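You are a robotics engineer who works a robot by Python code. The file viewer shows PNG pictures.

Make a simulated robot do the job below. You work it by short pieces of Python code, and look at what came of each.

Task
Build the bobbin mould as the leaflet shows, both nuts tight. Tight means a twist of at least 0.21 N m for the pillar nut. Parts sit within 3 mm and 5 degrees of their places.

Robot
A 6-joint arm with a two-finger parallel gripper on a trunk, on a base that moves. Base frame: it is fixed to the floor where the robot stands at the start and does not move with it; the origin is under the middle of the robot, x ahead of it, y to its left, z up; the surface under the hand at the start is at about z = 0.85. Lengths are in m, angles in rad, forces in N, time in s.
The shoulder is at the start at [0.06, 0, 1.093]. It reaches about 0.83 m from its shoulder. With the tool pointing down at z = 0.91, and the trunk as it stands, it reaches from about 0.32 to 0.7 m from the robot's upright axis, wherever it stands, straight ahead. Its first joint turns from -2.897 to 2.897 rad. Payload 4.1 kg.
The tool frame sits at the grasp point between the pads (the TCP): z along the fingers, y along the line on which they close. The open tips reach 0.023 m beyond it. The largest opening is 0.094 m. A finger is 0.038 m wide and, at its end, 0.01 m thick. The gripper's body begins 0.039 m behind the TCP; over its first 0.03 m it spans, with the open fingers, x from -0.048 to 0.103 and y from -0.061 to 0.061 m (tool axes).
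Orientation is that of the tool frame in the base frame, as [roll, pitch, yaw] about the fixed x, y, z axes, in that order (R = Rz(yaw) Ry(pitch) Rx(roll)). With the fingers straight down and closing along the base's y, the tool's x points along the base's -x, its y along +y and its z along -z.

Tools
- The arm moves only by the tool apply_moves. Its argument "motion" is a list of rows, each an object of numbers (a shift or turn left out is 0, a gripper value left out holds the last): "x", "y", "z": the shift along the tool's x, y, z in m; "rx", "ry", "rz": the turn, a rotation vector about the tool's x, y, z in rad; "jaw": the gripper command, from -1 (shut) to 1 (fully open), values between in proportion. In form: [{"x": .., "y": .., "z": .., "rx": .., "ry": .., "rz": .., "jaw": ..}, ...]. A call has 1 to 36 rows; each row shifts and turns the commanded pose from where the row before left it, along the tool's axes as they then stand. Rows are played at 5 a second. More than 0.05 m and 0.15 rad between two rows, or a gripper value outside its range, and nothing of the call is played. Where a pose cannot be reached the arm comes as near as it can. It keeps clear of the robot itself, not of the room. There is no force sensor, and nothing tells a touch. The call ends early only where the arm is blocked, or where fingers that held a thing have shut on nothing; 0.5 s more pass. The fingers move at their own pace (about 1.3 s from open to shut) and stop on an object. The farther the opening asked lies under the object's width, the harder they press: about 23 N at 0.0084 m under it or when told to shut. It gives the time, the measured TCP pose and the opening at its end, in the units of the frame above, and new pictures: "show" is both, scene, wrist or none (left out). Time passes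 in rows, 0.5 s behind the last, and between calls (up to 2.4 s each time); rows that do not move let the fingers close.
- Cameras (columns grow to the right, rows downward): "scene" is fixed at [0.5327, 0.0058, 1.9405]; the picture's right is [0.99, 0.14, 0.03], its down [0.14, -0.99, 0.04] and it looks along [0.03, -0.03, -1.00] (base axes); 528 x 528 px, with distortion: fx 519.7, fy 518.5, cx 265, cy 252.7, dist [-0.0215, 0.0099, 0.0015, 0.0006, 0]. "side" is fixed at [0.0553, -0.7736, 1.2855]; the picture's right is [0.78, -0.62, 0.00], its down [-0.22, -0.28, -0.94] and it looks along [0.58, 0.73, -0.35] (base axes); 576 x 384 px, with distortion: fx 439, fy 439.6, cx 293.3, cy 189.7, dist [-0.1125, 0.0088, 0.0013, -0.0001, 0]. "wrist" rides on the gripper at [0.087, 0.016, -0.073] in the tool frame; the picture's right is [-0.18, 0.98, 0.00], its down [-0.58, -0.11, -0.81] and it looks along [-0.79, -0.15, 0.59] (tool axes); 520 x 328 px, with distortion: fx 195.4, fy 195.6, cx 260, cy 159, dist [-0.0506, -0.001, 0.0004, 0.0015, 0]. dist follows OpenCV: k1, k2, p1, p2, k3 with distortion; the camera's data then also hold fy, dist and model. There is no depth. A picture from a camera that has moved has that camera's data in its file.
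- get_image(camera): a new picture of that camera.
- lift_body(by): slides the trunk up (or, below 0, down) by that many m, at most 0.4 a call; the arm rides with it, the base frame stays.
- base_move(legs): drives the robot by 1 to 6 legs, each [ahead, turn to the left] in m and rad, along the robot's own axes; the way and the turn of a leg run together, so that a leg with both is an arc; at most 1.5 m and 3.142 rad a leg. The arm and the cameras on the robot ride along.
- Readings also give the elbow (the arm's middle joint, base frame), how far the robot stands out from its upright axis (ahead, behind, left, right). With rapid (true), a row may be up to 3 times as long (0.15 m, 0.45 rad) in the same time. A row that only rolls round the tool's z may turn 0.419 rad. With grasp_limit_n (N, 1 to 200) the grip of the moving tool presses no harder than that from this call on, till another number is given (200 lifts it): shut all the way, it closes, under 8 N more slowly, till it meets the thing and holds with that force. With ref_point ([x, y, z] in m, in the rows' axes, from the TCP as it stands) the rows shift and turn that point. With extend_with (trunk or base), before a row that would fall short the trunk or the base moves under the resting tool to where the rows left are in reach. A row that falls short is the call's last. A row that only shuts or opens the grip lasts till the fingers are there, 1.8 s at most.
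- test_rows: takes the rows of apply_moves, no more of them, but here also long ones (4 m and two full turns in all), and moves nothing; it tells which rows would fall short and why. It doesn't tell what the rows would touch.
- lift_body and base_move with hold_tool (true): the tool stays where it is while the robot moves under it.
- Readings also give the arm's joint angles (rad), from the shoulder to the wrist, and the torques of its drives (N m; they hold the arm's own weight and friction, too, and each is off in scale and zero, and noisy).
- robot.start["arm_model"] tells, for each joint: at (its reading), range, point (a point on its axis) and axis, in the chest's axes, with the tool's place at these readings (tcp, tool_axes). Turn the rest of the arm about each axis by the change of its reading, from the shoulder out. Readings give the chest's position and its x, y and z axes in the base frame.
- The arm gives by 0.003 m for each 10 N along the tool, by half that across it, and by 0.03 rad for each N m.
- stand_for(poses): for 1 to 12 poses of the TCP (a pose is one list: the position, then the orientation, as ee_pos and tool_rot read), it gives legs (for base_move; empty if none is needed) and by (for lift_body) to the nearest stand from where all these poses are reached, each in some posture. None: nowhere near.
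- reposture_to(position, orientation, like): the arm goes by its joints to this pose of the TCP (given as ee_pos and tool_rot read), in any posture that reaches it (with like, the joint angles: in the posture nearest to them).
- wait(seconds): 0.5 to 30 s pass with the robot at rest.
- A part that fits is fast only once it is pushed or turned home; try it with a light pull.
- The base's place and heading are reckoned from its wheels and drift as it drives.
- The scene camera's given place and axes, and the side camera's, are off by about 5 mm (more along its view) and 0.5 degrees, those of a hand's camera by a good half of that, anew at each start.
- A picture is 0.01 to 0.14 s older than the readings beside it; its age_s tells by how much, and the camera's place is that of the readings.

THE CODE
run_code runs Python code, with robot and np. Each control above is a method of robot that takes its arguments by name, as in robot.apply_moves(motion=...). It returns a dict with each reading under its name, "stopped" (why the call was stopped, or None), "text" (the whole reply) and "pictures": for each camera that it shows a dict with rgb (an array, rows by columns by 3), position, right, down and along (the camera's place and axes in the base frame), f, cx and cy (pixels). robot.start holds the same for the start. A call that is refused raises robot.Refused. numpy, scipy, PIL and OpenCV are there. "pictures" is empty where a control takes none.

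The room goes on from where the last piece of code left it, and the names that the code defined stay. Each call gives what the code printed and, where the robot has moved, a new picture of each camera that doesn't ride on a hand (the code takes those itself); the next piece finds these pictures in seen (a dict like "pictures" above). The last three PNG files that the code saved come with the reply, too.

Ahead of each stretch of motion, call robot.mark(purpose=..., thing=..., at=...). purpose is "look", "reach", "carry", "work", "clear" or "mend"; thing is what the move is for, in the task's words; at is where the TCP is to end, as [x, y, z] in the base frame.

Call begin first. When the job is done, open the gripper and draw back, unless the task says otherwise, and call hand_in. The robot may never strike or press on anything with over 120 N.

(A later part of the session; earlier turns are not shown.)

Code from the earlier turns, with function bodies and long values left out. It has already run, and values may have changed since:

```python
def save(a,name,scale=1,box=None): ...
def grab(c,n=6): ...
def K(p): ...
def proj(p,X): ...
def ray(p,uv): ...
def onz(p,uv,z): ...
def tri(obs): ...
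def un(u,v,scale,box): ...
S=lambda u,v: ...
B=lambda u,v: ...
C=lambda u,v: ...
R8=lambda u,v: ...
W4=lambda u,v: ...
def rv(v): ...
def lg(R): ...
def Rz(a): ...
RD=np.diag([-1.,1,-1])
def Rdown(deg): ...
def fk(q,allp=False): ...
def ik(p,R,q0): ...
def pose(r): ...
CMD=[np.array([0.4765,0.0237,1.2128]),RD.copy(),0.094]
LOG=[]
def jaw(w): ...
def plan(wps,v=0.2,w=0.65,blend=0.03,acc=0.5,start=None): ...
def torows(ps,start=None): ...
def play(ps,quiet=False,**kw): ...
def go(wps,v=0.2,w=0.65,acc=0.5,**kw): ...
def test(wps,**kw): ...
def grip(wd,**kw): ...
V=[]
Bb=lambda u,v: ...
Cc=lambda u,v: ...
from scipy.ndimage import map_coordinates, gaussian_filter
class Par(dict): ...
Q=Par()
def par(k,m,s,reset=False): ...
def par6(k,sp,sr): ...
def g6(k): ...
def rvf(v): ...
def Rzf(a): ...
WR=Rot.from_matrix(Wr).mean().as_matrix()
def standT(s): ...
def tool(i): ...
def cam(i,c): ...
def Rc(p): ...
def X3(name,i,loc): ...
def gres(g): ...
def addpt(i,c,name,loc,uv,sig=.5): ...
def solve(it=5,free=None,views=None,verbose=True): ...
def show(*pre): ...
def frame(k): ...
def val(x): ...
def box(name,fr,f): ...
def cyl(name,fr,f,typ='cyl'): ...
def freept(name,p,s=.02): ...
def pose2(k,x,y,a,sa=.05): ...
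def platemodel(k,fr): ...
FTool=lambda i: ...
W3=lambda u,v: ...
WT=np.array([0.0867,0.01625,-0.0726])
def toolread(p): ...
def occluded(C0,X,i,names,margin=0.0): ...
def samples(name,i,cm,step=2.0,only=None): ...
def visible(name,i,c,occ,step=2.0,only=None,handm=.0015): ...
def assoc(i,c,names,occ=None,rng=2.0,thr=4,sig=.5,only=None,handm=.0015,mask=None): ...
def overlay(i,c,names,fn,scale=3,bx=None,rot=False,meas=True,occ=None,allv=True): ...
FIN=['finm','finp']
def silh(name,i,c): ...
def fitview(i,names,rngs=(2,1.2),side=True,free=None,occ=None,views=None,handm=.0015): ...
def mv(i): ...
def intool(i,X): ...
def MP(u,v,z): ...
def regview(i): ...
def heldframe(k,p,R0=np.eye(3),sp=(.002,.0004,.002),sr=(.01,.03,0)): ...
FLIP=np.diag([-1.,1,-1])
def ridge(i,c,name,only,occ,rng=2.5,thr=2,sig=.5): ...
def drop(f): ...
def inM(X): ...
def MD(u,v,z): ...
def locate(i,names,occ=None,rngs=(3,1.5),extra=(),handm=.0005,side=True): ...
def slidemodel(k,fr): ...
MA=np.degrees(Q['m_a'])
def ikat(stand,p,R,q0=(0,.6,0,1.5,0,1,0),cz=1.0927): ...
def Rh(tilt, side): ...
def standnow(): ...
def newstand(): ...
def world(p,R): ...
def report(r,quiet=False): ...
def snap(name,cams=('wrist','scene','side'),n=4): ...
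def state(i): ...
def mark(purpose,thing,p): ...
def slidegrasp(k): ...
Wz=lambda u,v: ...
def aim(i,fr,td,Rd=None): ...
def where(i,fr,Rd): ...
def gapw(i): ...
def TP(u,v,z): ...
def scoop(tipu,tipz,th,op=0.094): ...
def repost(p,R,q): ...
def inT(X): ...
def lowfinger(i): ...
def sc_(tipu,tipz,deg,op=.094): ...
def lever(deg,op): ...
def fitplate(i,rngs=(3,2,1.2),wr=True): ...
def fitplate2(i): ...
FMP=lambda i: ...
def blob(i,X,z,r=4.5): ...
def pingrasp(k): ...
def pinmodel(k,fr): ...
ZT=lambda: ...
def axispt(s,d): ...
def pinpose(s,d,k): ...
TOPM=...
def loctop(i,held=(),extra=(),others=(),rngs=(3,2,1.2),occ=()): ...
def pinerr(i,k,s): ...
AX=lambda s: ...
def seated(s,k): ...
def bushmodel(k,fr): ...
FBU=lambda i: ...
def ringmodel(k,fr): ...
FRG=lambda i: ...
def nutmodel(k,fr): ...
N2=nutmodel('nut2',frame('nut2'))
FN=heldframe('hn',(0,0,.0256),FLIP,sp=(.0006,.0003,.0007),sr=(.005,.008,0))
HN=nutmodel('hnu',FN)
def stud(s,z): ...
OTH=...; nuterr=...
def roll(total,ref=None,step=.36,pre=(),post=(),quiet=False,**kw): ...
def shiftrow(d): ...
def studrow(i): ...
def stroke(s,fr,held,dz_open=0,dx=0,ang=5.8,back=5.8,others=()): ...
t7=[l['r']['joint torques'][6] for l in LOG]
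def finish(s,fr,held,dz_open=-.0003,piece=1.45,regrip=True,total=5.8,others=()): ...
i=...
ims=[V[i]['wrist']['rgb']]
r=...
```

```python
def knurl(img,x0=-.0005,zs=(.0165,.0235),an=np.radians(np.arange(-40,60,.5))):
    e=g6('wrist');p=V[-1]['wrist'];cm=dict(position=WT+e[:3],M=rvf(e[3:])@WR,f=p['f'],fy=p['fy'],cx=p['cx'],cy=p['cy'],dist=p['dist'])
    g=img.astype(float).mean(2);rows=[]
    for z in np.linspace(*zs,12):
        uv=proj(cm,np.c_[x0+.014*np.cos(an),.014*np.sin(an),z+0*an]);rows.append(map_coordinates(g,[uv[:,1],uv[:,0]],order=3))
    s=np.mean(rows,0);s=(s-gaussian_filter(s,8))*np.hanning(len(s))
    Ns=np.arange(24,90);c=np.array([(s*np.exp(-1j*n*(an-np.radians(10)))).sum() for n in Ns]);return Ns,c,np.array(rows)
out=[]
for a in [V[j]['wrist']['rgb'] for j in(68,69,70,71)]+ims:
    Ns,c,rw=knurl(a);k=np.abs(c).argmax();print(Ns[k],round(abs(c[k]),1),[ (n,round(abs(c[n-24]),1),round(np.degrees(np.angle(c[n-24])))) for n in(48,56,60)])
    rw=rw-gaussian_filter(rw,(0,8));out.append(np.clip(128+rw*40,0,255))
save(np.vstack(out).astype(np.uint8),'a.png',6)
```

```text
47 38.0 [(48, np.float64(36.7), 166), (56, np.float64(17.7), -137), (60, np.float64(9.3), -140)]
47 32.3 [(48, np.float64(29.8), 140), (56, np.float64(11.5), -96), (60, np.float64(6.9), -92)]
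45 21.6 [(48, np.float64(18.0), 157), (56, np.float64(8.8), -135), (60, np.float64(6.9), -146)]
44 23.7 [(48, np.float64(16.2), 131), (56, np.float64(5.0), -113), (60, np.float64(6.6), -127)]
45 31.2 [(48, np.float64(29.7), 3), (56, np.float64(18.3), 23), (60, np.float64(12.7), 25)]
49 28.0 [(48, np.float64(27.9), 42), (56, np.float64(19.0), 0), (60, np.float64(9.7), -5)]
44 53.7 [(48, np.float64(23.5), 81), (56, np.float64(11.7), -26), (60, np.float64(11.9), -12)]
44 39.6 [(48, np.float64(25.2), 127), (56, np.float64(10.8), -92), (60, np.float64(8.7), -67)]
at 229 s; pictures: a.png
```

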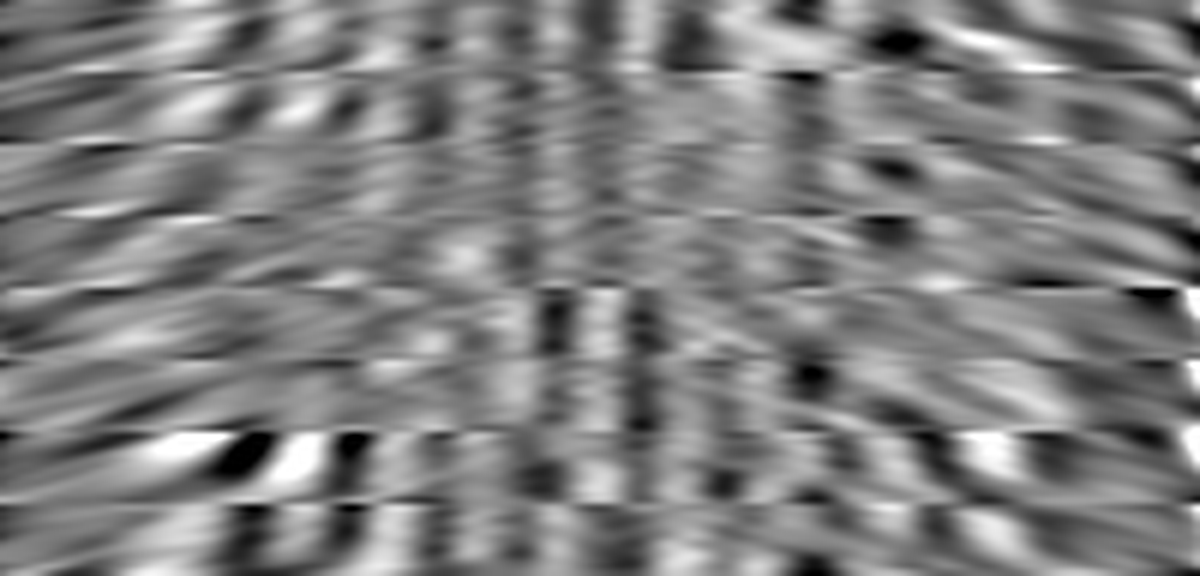

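```python
print({k:round(float(v),4) for k,v in Q.items() if not (k[0]=='v' and k[1].isdigit())})
i=snap('before_nut2')
save(V[i]['scene']['rgb'],'s.png',2)
save(V[i]['side']['rgb'],'d.png',2)
save(V[i]['wrist']['rgb'],'w.png',2)
```

```text
{'scene0': -0.0004, 'scene1': -0.0007, 'scene2': -0.0033, 'scene3': 0.0058, 'scene4': 0.0035, 'scene5': -0.0023, 'side0': -0.0026, 'side1': -0.0017, 'side2': 0.0009, 'side3': 0.0033, 'side4': -0.0021, 'side5': 0.0014, 'wrist0': -0.003, 'wrist1': 0.0, 'wrist2': 0.0001, 'wrist3': -0.0004, 'wrist4': -0.0014, 'wrist5': -0.0001, 'tz': 0.8499, 'm_x': 0.5364, 'm_y': -0.0942, 'm_a': 0.1451, 'm_hu': 0.0599, 'm_hv': 0.1252, 'm_h': 0.0228, 'm_ri': 0.0201, 'm_ro': 0.0362, 'm_rv': 0.05, 'm_rh': 0.037, 'm_rl': 0.031, 'm_pu': 0.0461, 'm_pv': 0.0479, 'm_pr': 0.0079, 'm_ph': 0.0678, 'm_sr': 0.0038, 'm_sh': 0.0846, 'm_hr': 0.0064, 'r_x': 0.6113, 'r_y': 0.2203, 'r_a': 0.1432, 'r_hu': 0.0216, 'r_hv': 0.0894, 'r_h': 0.0295, 'r_p': 0.0446, 'core_h': 0.0588, 'core_r': 0.0056, 'ap_h': 0.058, 'ap_r': 0.008, 'ap_t': 0.008, 'ap_sr': 0.0048, 'bush_h': 0.0419, 'bush_r': 0.012, 'core_du': 0.0003, 'core_dv': 0.0006, 'ap1_du': 0.0003, 'ap1_dv': 0.001, 'ap2_du': 0.0003, 'ap2_dv': 0.0016, 'bush_du': 0.0004, 'bush_dv': 0.0004, 'nut_r': 0.014, 'nut_h': 0.012, 'nut1_x': 0.6896, 'nut1_y': -0.1421, 'nut1_a': 0.0, 'nut2_x': 0.5349, 'nut2_y': 0.1168, 'nut2_a': 0.0, 'tp_x': 0.5614, 'tp_y': -0.4042, 'tp_a': 0.145, 'tp_hu': 0.0604, 'tp_hv': 0.0639, 'tp_z': 0.0153, 'tp_t': 0.0116, 'tp_hr': 0.0077, 'tp_cr': 0.0056, 'tp_av': 0.0363, 'tp_ar': 0.0051, 's1h_0': 0.7715, 's1h_1': -0.178, 's1h_2': 0.8814, 's2h_0': 0.8083, 's2h_1': -0.2654, 's2h_2': 0.881, 'ringc_0': 0.8743, 'ringc_1': -0.3472, 'ringc_2': 0.8597, 'f_w': 0.0186, 'f_z': 0.0229, 'f_o': 0.0008, 'core_L': 0.0493, 'core_tr':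 0.005, 'hc_0': 0.0005, 'hc_3': -0.005, 'hc_1': -0.0001, 'hc_4': 0.0064, 'hc_2': 0.0074, 'hc_5': 0.0, 'm_str': 0.003, 'mc_h': 0.0547, 'sl_l': 0.0319, 'sl_w': 0.02, 'sl_h': 0.0314, 'sl_fw': 0.0251, 'sl_fh': 0.0072, 'sl_hx': -0.0075, 'sl_hr': 0.0053, 'sa_x': 0.7789, 'sa_y': -0.1757, 'sa_a': 0.3216, 'sb_x': 0.8159, 'sb_y': -0.2658, 'sb_a': 0.0029, 'ring_x': 0.8741, 'ring_y': -0.3478, 'ring_a': 0.0, 'ring_r': 0.023, 'ring_h': 0.0088, 'ring_ri': 0.0124, 'st1_x': 0.0003, 'st1_y': 0.003, 'st1_a': 0.0004, 'sc__x': 0.7379, 'sc__y': -0.2068, 'sc__a': 0.3646, 'hs_0': 0.0033, 'hs_3': 0.0046, 'hs_1': -0.0001, 'hs_4': 0.0076, 'hs_2': 0.0406, 'hs_5': 0.0048, 'hb_0': 0.0039, 'hb_3': 0.0022, 'hb_1': -0.0, 'hb_4': 0.0047, 'hb_2': 0.0398, 'hb_5': 0.0038, 'sr_u': -0.0001, 'sr_v': -0.0323, 'sl_u': 0.0004, 'sl_v': 0.0319, 'bt_u': 0.0751, 'bt_v': 0.03, 'bt_w': 0.0079, 'st2_x': 0.0007, 'st2_y': 0.0035, 'st2_a': -0.0015, 'hp_0': 0.0005, 'hp_3': -0.0016, 'hp_1': -0.0057, 'hp_4': 0.0051, 'hp_2': 0.0481, 'hp_5': 0.0002, 'mp_u': -0.0, 'mp_v': 0.0002, 'mp_a': -0.0012, 'mp_z': 0.0554, 'st3_x': -0.0007, 'st3_y': 0.0033, 'st3_a': -0.0013, 'ap_L': 0.0531, 'ha_0': 0.0001, 'ha_3': -0.0079, 'ha_1': 0.0003, 'ha_4': -0.005, 'ha_2': 0.0155, 'ha_5': 0.0, 'ma_r': 0.0055, 'mc_r': 0.0064, 'mh_r': 0.0086, 'pl_d': 0.0105, 'pr_d': 0.0105, 'hq_0': -0.0003, 'hq_3': 0.0042, 'hq_1': 0.0003, 'hq_4': 0.0126, 'hq_2': 0.0145, 'hq_5': 0.0, 'rh1_r': 0.0066, 'rh2_r': 0.0056, 'rh3_r': 0.0056, 'hu_0': -0.0005, 'hu_3': 0.0002, 'hu_1': 0.0002, 'hu_4': -0.0026, 'hu_2': 0.0139, 'hu_5': 0.0, 'bush_t': 0.012, 'bush_L': 0.023, 'mb_u': 0.0, 'mb_v': 0.0, 'mb_h': 0.0123, 'hg_0': -0.0003, 'hg_3': -0.002, 'hg_1': 0.0002, 'hg_4': 0.0006, 'hg_2': 0.0249, 'hg_5': 0.0, 'mr_z': 0.0003, 'mr_a': -0.0024, 'mr_b': 0.0245, 'nut_ri': 0.0042, 'nut_rt':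 0.0135, 'hn_0': -0.0008, 'hn_3': -0.0008, 'hn_1': -0.0, 'hn_4': 0.0027, 'hn_2': 0.0255, 'hn_5': 0.0}
at 229 s; pictures: s.png, d.png, w.png
```

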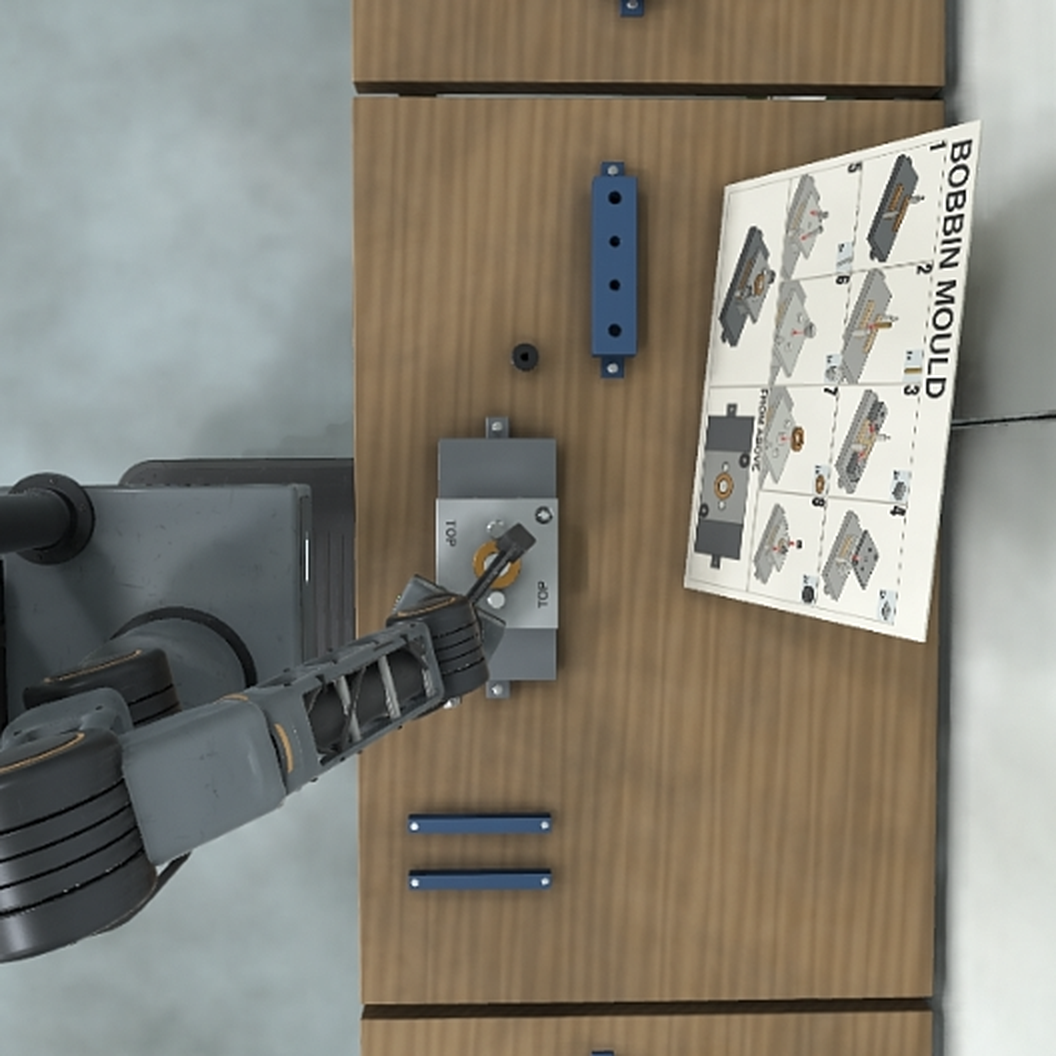

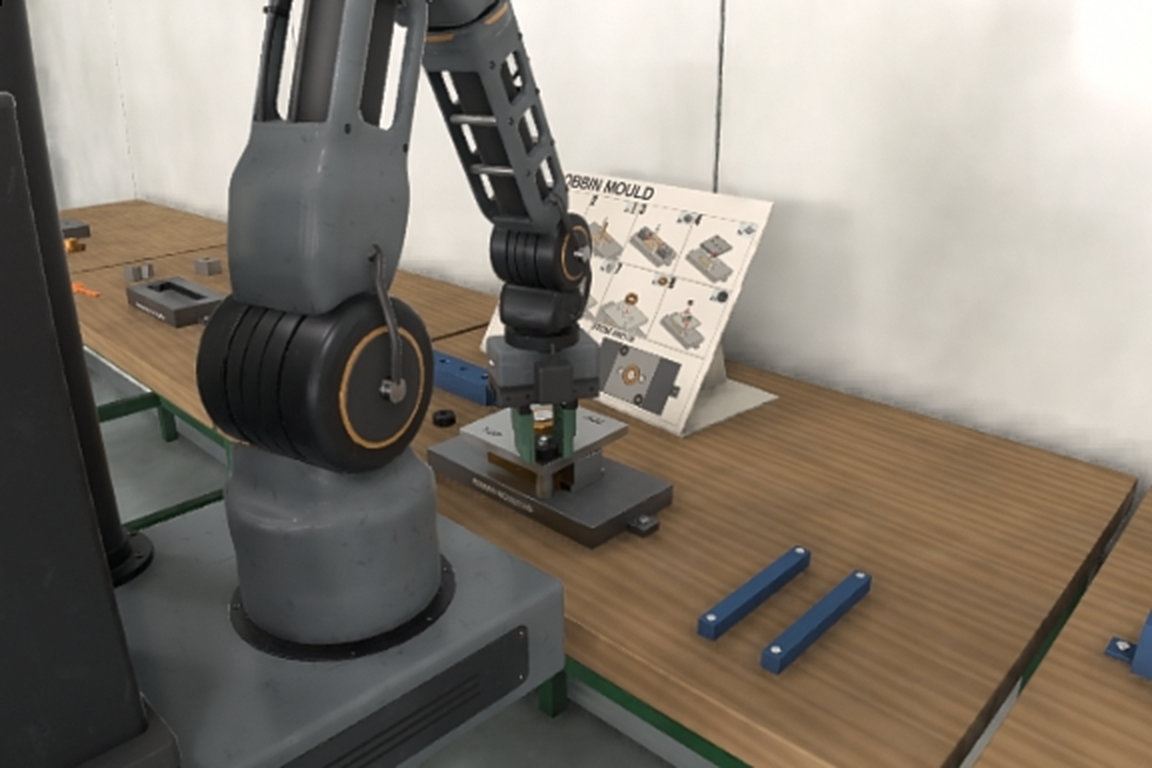

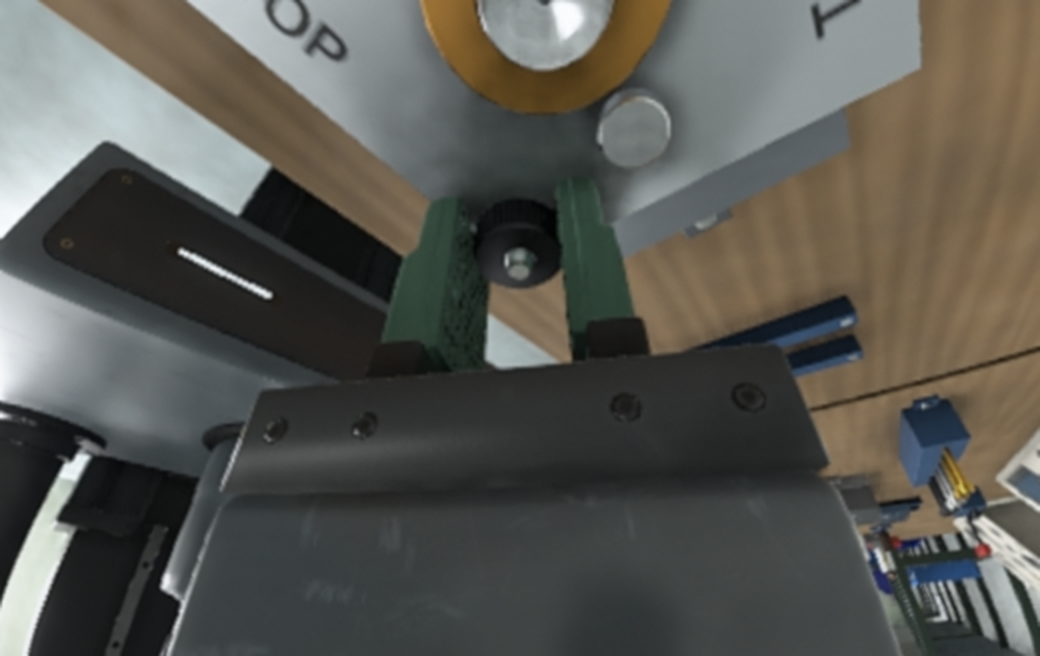

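```python
MAd=np.degrees(Q['m_a'])
def yawM(R): return np.degrees(np.arctan2(*( (R@RD.T)[[1,0],0] )))-MAd
print('yaw now',yawM(CMD[1]), MA)
g2=X3('nut2',0,(0,0,-1))[0]+[0,0,.0255];print(inM(g2))
y0=yawM(CMD[1]);p0=CMD[0].copy()
wps=[(p0+[0,0,.032],Rdown(MAd+y0+12),.040,.08),
     (MP(-.012,.07,.130),Rdown(MAd+y0+95),.048),
     (MP(.024,.19,.10),Rdown(MAd+y0+170),.048),
     (g2+[0,0,.018],Rdown(MAd+75),.048,.08)]
test(wps,w=.7)
mark('clear','first nut',p0+[0,0,.032])
grip(.037)
ps=plan(wps,w=.72);print(len(ps))
mark('reach','second nut',g2)
r=play(ps)
i=snap('nut2_pre');locate(i,N2+['base','rack']+FIN,occ=N2+['base','rack']);state(i)
print('nut2 in tool',(intool(i,X3('nut2',0,(0,0,-1))[0])*1e3).round(1))
overlay(i,'wrist',N2+['base','rack'],'w.png',2,meas=False)
```

```text
yaw now -119.06933373805487 8.31506476462205
[[0.0289 0.2091 0.0255]]
28 every row is in reach
t 230.3 uvz [-46.2 -48.5  93.4] err mm [-0.3 -1.2 -0.3] rot mrad [ 5.7  2.1 -2.8] open 0.0369 stopped None
   q [-0.255, 0.145, 0.0, 2.485, 0.009, 0.511, 2.334] tau [0.73, -11.2, 1.17, -6.06, 0.15, -0.09, 0.05] chest z 1.0937
28
t 236.4 uvz [ 29.7 209.6  42. ] err mm [ 0.7  0.5 -1.5] rot mrad [ 2.1  0.1 -2.7] open 0.0478 stopped None
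   q [-0.757, 0.712, 0.0, 1.737, 0.005, 0.689, -0.548] tau [0.52, -21.32, 1.23, -8.05, 0.2, 0.06, 0.1] chest z 1.0937
view 77 nut2_pre tool uvz [ 29.8 208.9  43.1] minus cmd [ 0.8 -0.2 -0.4] [3.8 2.3 0.4] corr [-0.2  0.4 -0.3 -0.8  2.2  2.8]
nut2 in tool [[ 0.1  0.7 43.1]]
at 236 s; pictures: scene, side, w.png
```

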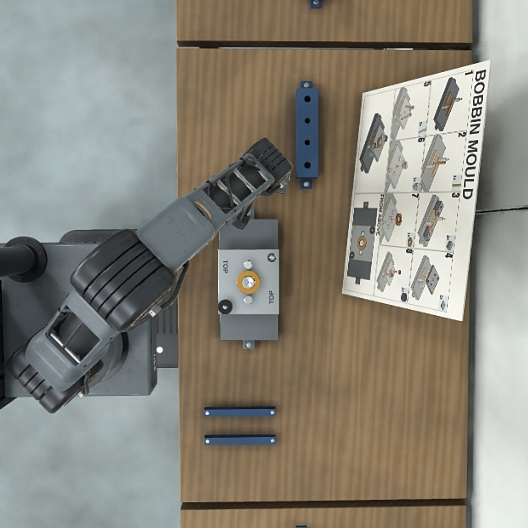

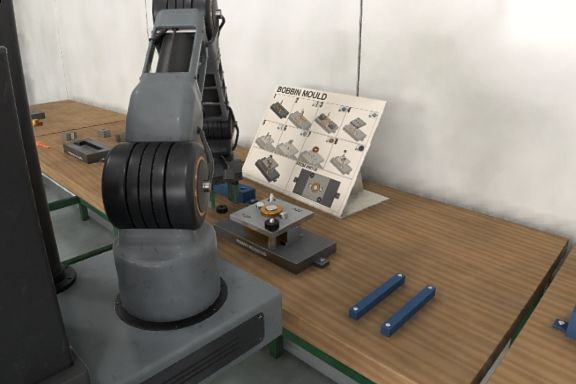

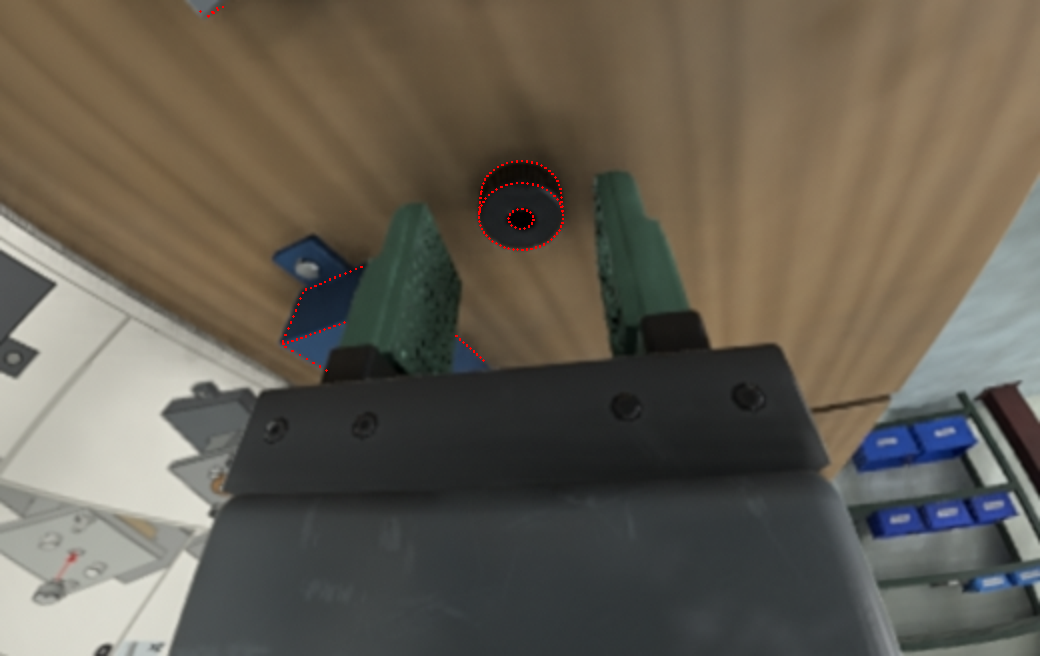

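```python
d=intool(i,X3('nut2',0,(0,0,-1))[0])[0]-[0,0,.0255]
pg=CMD[0]+CMD[1]@d
ps=plan([(pg,None,.040,.06)],acc=.3);ps.append((pg,CMD[1],0.))
r=play(ps)
assert .025<r['opening']<.029
i0=snap('nut2_grip')
hov=stud(1,Q['m_sh']+.005+.0255)
wps=[(pg+MD(0,-.005,.05),Rdown(MAd+90),None,.12),(MP(.036,.15,.125),Rdown(MAd+125)),(hov+[0,0,.012],Rdown(MAd+178)),(hov,Rdown(MAd+187),None,.05)]
test(wps,w=.72)
mark('carry','second nut',stud(1,ZT()+.0058+.0255))
r=go(wps,w=.72)
FN2=heldframe('hm_'[:-1],(0,0,.0256),FLIP,sp=(.0006,.0003,.0007),sr=(.005,.008,0));HN2=nutmodel('hm',FN2)
i=snap('nut2_hover');loctop(i,HN2,('hm_',),OTH)
print(g6('hm_').round(4));e=nuterr(i,FN2,1)
overlay(i,'wrist',TOPM+OTH+HN2,'w.png',3,(130,0,390,200),meas=False)
save(V[i]['side']['rgb'],'d.png',6,(220,150,350,260))
```

```text
t 237.9 uvz [ 26.9 208.   25.8] err mm [-1.3 -1.2 -0.1] rot mrad [ 2.1  0.1 -2.7] open 0.0269 stopped None
   q [-0.759, 0.745, 0.0, 1.74, 0.005, 0.654, -0.546] tau [0.77, -21.62, 1.01, -7.36, 0.15, 0.02, 0.06] chest z 1.0937
17 every row is in reach
t 241.7 uvz [ 44.6  47.8 115.4] err mm [-1.4 -0.2  0.4] rot mrad [-2.8  1.7 -2.5] open 0.0269 stopped None
   q [-0.433, 0.37, 0.0, 2.051, -0.002, 0.723, -2.824] tau [0.36, -17.5, 1.15, -8.15, 0.14, 0.01, 0.07] chest z 1.0937
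view 79 nut2_hover tool uvz [ 48.2  48.5 114.2] minus cmd [ 2.1  0.6 -0.9] [-2.8  5.1 -4. ] corr [ 1.6  1.  -0.9 -1.2  3.8 -3.6]
[-0.001   0.0002  0.0251  0.0014  0.0058  0.    ]
nut du,dv,gap [ 1.06  0.23 22.1 ] tilt [-0.5  0.7]
at 242 s; pictures: scene, side, w.png, d.png
```

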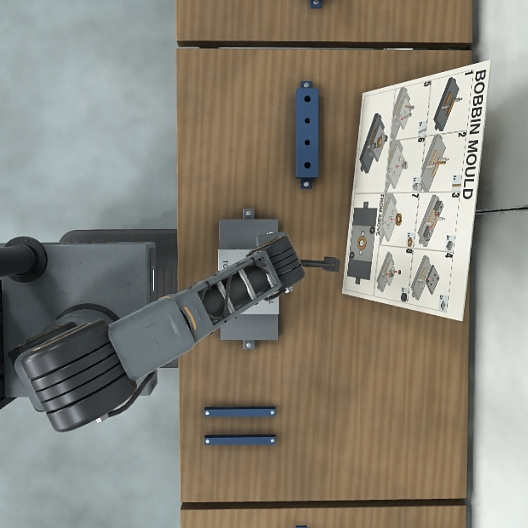

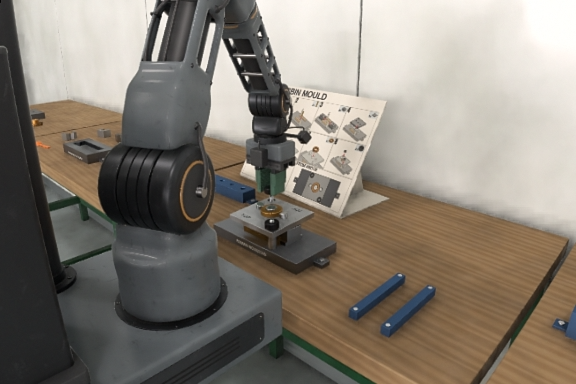

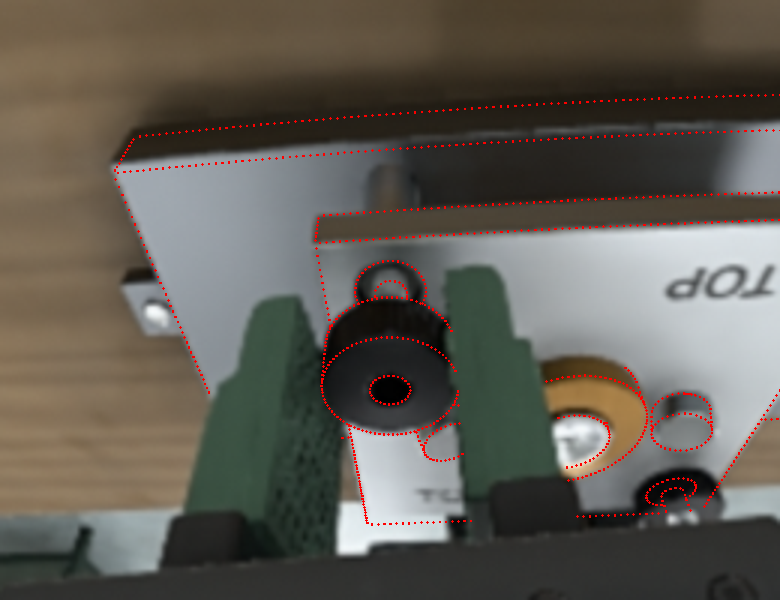

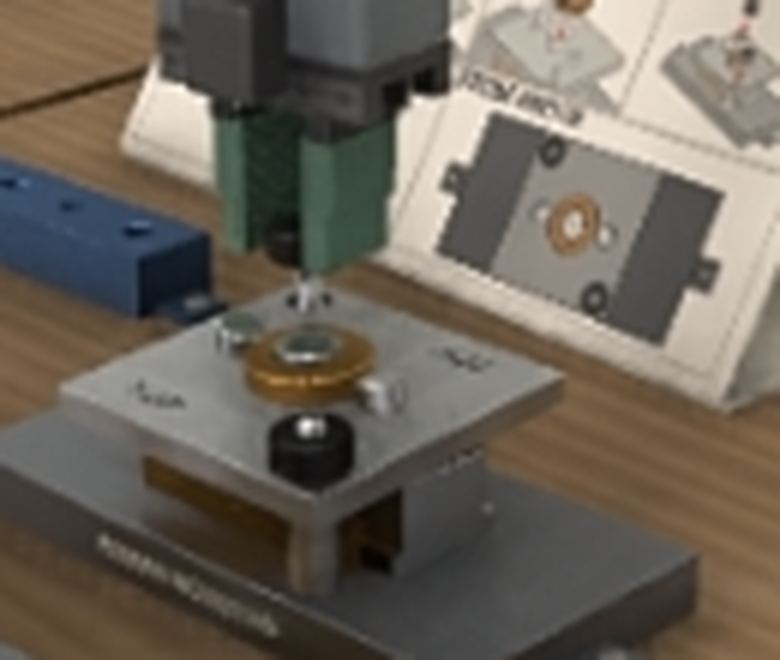

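```python
p=CMD[0]+MD(-e[0]*1e-3,-e[1]*1e-3,0)
dz=(e[2]-5.8+1.8)*1e-3
r=go([(p+[0,0,-.002],None,None,.012),(p+[0,0,-dz],None,None,.02)],acc=.3)
i=snap('nut2_on');loctop(i,[],(),OTH,occ=HN2);e=nuterr(i,FN2,1)
overlay(i,'wrist',TOPM+OTH+HN2,'w.png',3,(130,0,390,200),meas=False)
save(V[i]['wrist']['rgb'],'w2.png',6,(200,70,330,170))
save(V[i]['side']['rgb'],'d.png',6,(220,150,350,260))
```

```text
t 243.4 uvz [ 46.5  47.1 100.3] err mm [ 1.5 -0.6  3.4] rot mrad [ 2.2 -4.8 -0.5] open 0.0269 stopped None
   q [-0.431, 0.407, 0.0, 2.056, -0.002, 0.675, -2.826] tau [1.46, -14.15, 1.16, -3.74, 0.05, 0.29, -0.02] chest z 1.0939
view 80 nut2_on tool uvz [46.4 48.2 98.6] minus cmd [1.4 0.5 1.6] [ 0.5 -5.1 -0.2] corr [-0.2 -0.4 -1.1  1.5 -0.   1.7]
nut du,dv,gap [-0.43  0.    6.45] tilt [-10.7  -2.6]
at 243 s; pictures: scene, side, w.png, w2.png, d.png
```

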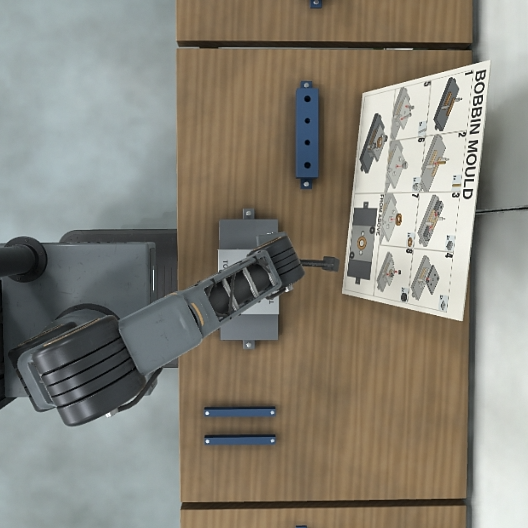

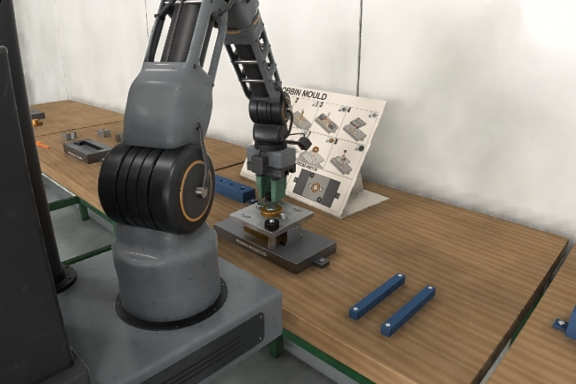

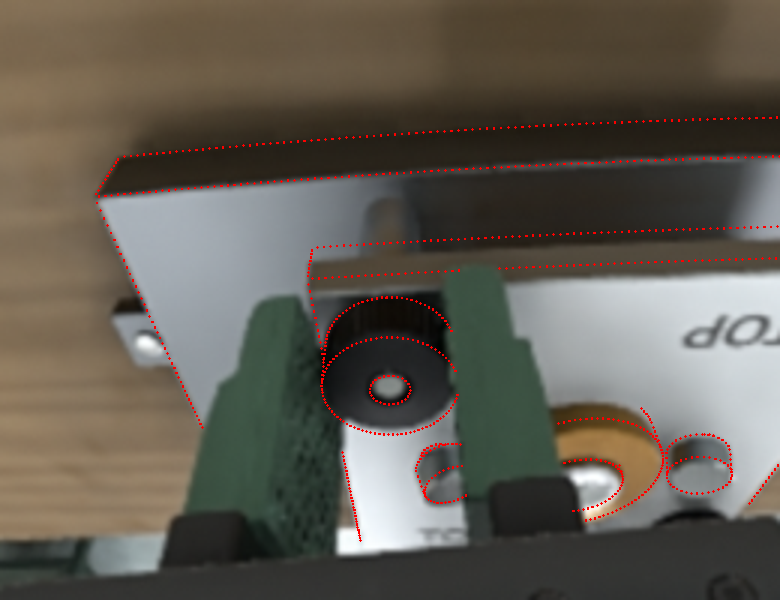

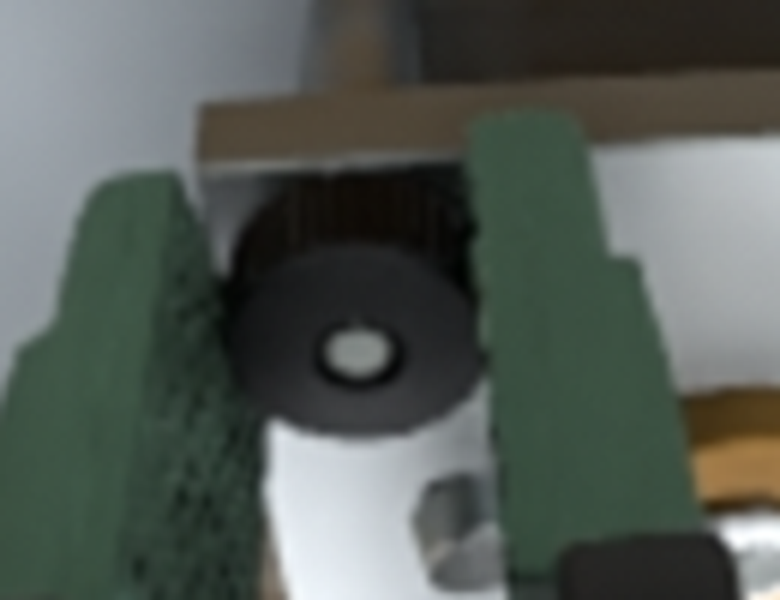

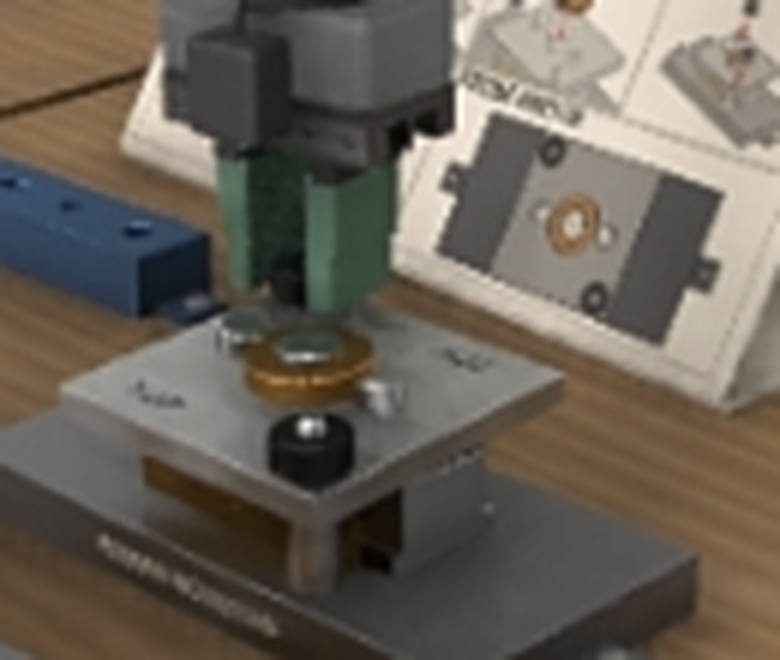

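```python
i2=snap('nut2_on_b')
a=V[i-1]['side']['rgb'].astype(float);b=V[i2]['side']['rgb'].astype(float)
dd=np.clip(128+2*(b-a),0,255).astype(np.uint8)
save(dd,'dd.png',6,(200,150,350,280))
save(V[i2]['wrist']['rgb'],'w2.png',4,(130,0,390,200))
save(V[i-1]['wrist']['rgb'],'w1.png',4,(130,0,390,200))
```

```text
at 243 s; pictures: dd.png, w2.png, w1.png
```

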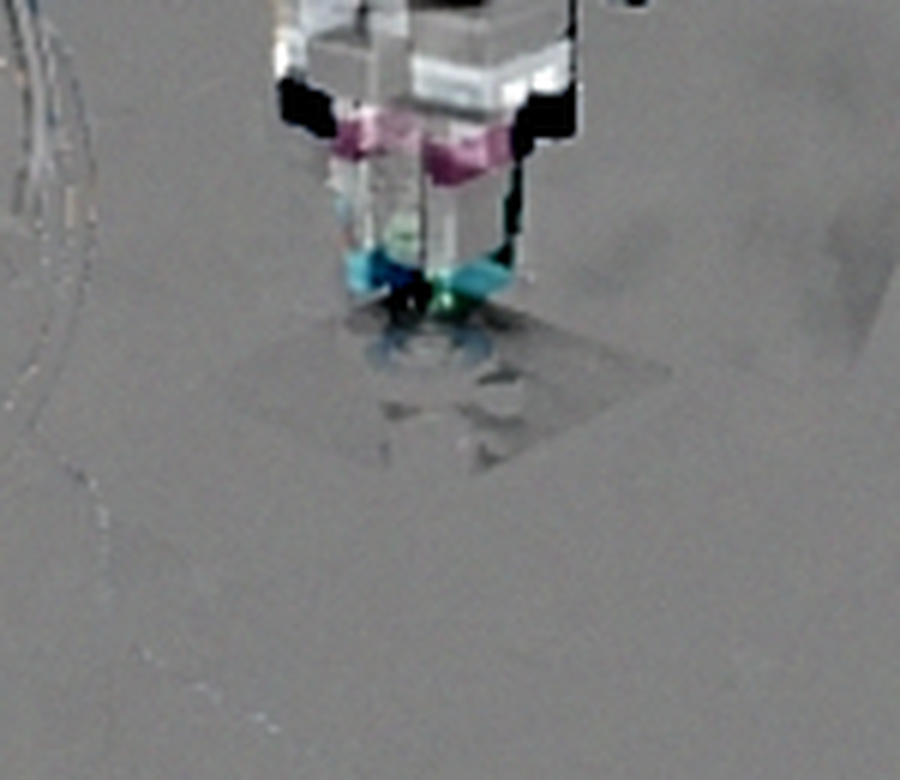

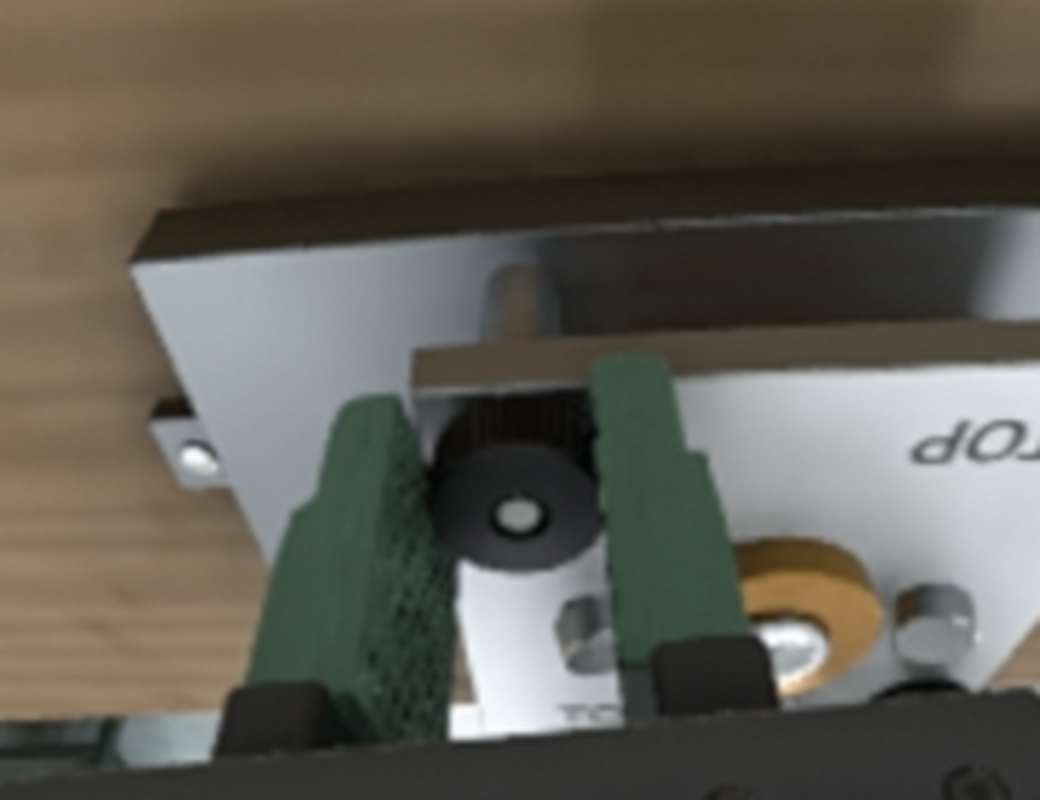

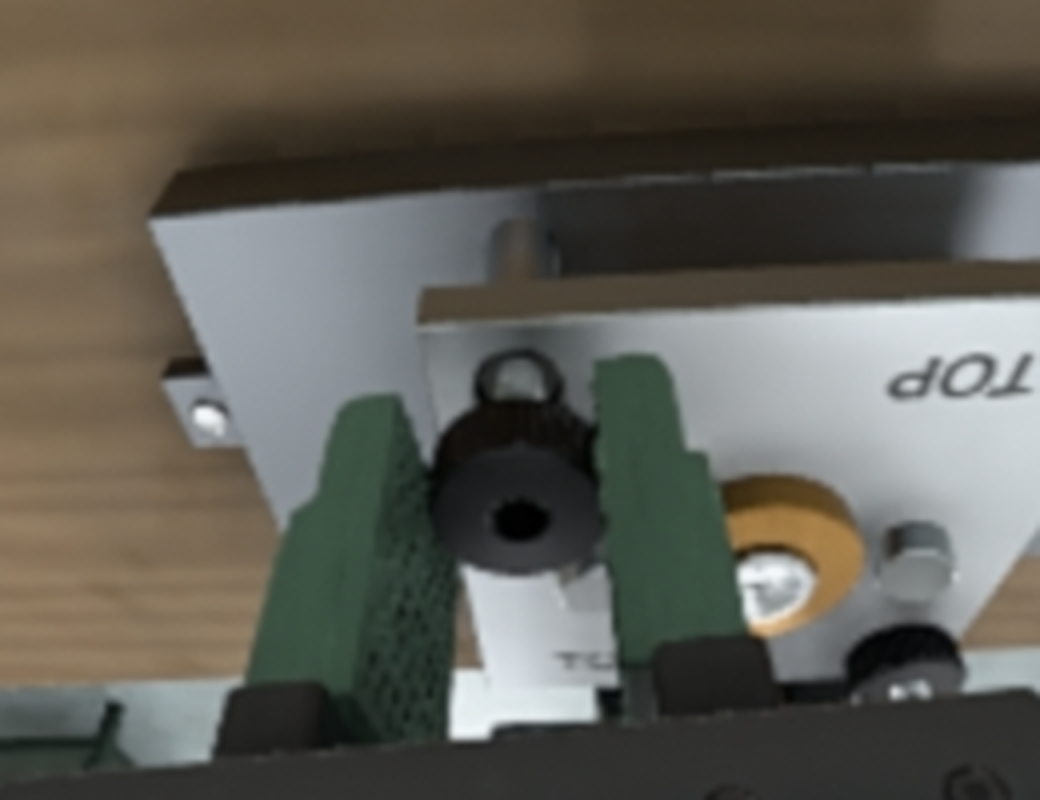

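```python
for k in (i-1,i):
    print(k,proj(cam(k,'wrist'),np.array([MP(Q['tp_hu'],Q['tp_hv'],ZT()),MP(Q['tp_hu'],Q['tp_hv'],Q['mp_z'])])).round(1), (inM(X3('mpl',k,[(1,1,1),(1,1,-1)]))*1e3).round(1))
print(np.array([[412,389],[414,350],[420,323],[422,287]])/4+[130,0]-.5)
overlay(i,'wrist',['mpl'],'w.png',4,(130,0,390,200),meas=False)
```

```text
79 [[234.8  80.7]
 [236.   71.5]] [[60.4 64.1 67. ]
 [60.4 64.1 55.4]]
80 [[232.2  92.6]
 [233.8  82.1]] [[60.4 64.1 67. ]
 [60.4 64.1 55.4]]
[[232.5   96.75]
 [233.    87.  ]
 [234.5   80.25]
 [235.    71.25]]
at 243 s; pictures: w.png
```

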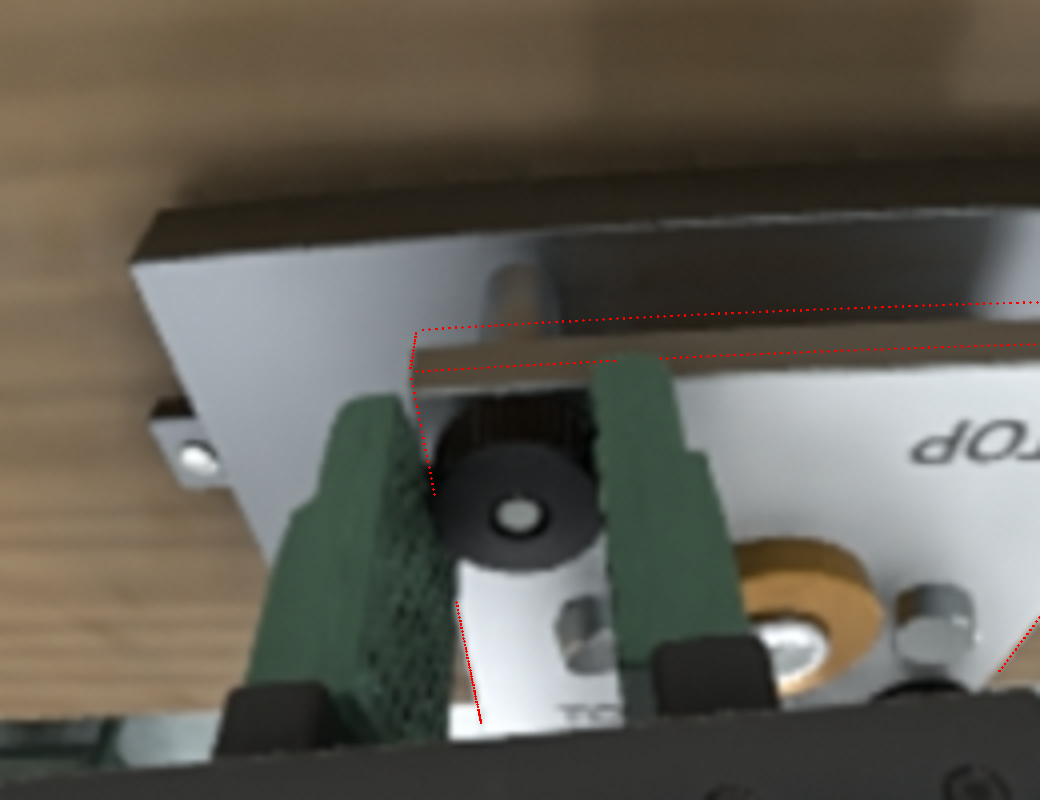

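```python
for k in (i-1,i,i2):
    g=V[k]['wrist']['rgb'].astype(float).mean(2)
    print('view',k)
    for nm,u,z,vs in (('plate top',Q['tp_hu'],ZT(),(0,.015)),('plate bot',Q['tp_hu'],Q['mp_z'],(0,.015)),('base top',Q['m_hu'],Q['m_h'],(.08,.11)),('base bot',Q['m_hu'],0,(.1,.12))):
        uv=proj(cam(k,'wrist'),np.array([MP(u,v,z) for v in np.linspace(*vs,12)]))
        ds=np.arange(-6,6.1,1.)
        prof=[map_coordinates(g,[uv[:,1]+d,uv[:,0]],order=1).mean() for d in ds]
        print(' ',nm,uv.mean(0).round(1),np.round(prof).astype(int))
```

```text
view 79
  plate top [319.4  75.6] [ 64  64  64  64  63  68  93 138 173 190 191 189 188]
  plate bot [316.3  66.5] [32 32 32 31 29 32 46 59 64 64 64 64 64]
  base top [202.  54.] [ 32  35  56  97 139 156 158 157 157 157 157 157 157]
  base bot [190.5  43.5] [42 41 38 32 28 28 29 30 31 32 33 33 34]
view 80
  plate top [324.5  87.8] [ 62  71  73  72  71  71  70  69  67  71  96 140 174]
  plate bot [320.8  77.4] [35 35 35 34 34 33 33 32 32 37 52 68 72]
  base top [198.   61.9] [ 34  35  35  36  36  47  82 130 162 170 169 168 168]
  base bot [186.3  50.2] [54 51 49 47 46 44 38 32 31 32 32 33 34]
view 81
  plate top [324.4  86.9] [ 47  64  72  72  71  71  70  70  69  67  73 101 145]
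  plate bot [320.7  76.7] [35 35 35 34 34 33 33 33 32 32 40 57 70]
  base top [198.6  61.6] [ 33  34  35  35  35  43  73 120 157 169 168 167 167]
  base bot [186.9  50.1] [54 51 49 47 45 43 38 32 30 31 32 33 33]
at 243 s; pictures: none, as the robot has not moved
```

```python
def avg(ks,c): return np.mean([V[k][c]['rgb'].astype(float) for k in ks],0)
a=avg((63,64),'side');b=avg((77,78),'side')
bx=(210,180,340,270)
def crop(x,bx): return x[bx[1]:bx[3],bx[0]:bx[2]]
im=np.vstack([crop(a,bx),crop(b,bx),np.clip(128+2*crop(b-a,bx),0,255)]).astype(np.uint8)
save(im,'cmp_side.png',6)
a=avg((63,64),'scene');b=avg((77,78),'scene');c0=avg((48,52,53),'scene')
bx=(205,205,295,355)
im=np.hstack([crop(c0,bx),crop(b,bx),np.clip(128+2*crop(b-c0,bx),0,255)]).astype(np.uint8)
save(im,'cmp_scene.png',5)
```

```text
at 243 s; pictures: cmp_side.png, cmp_scene.png
```

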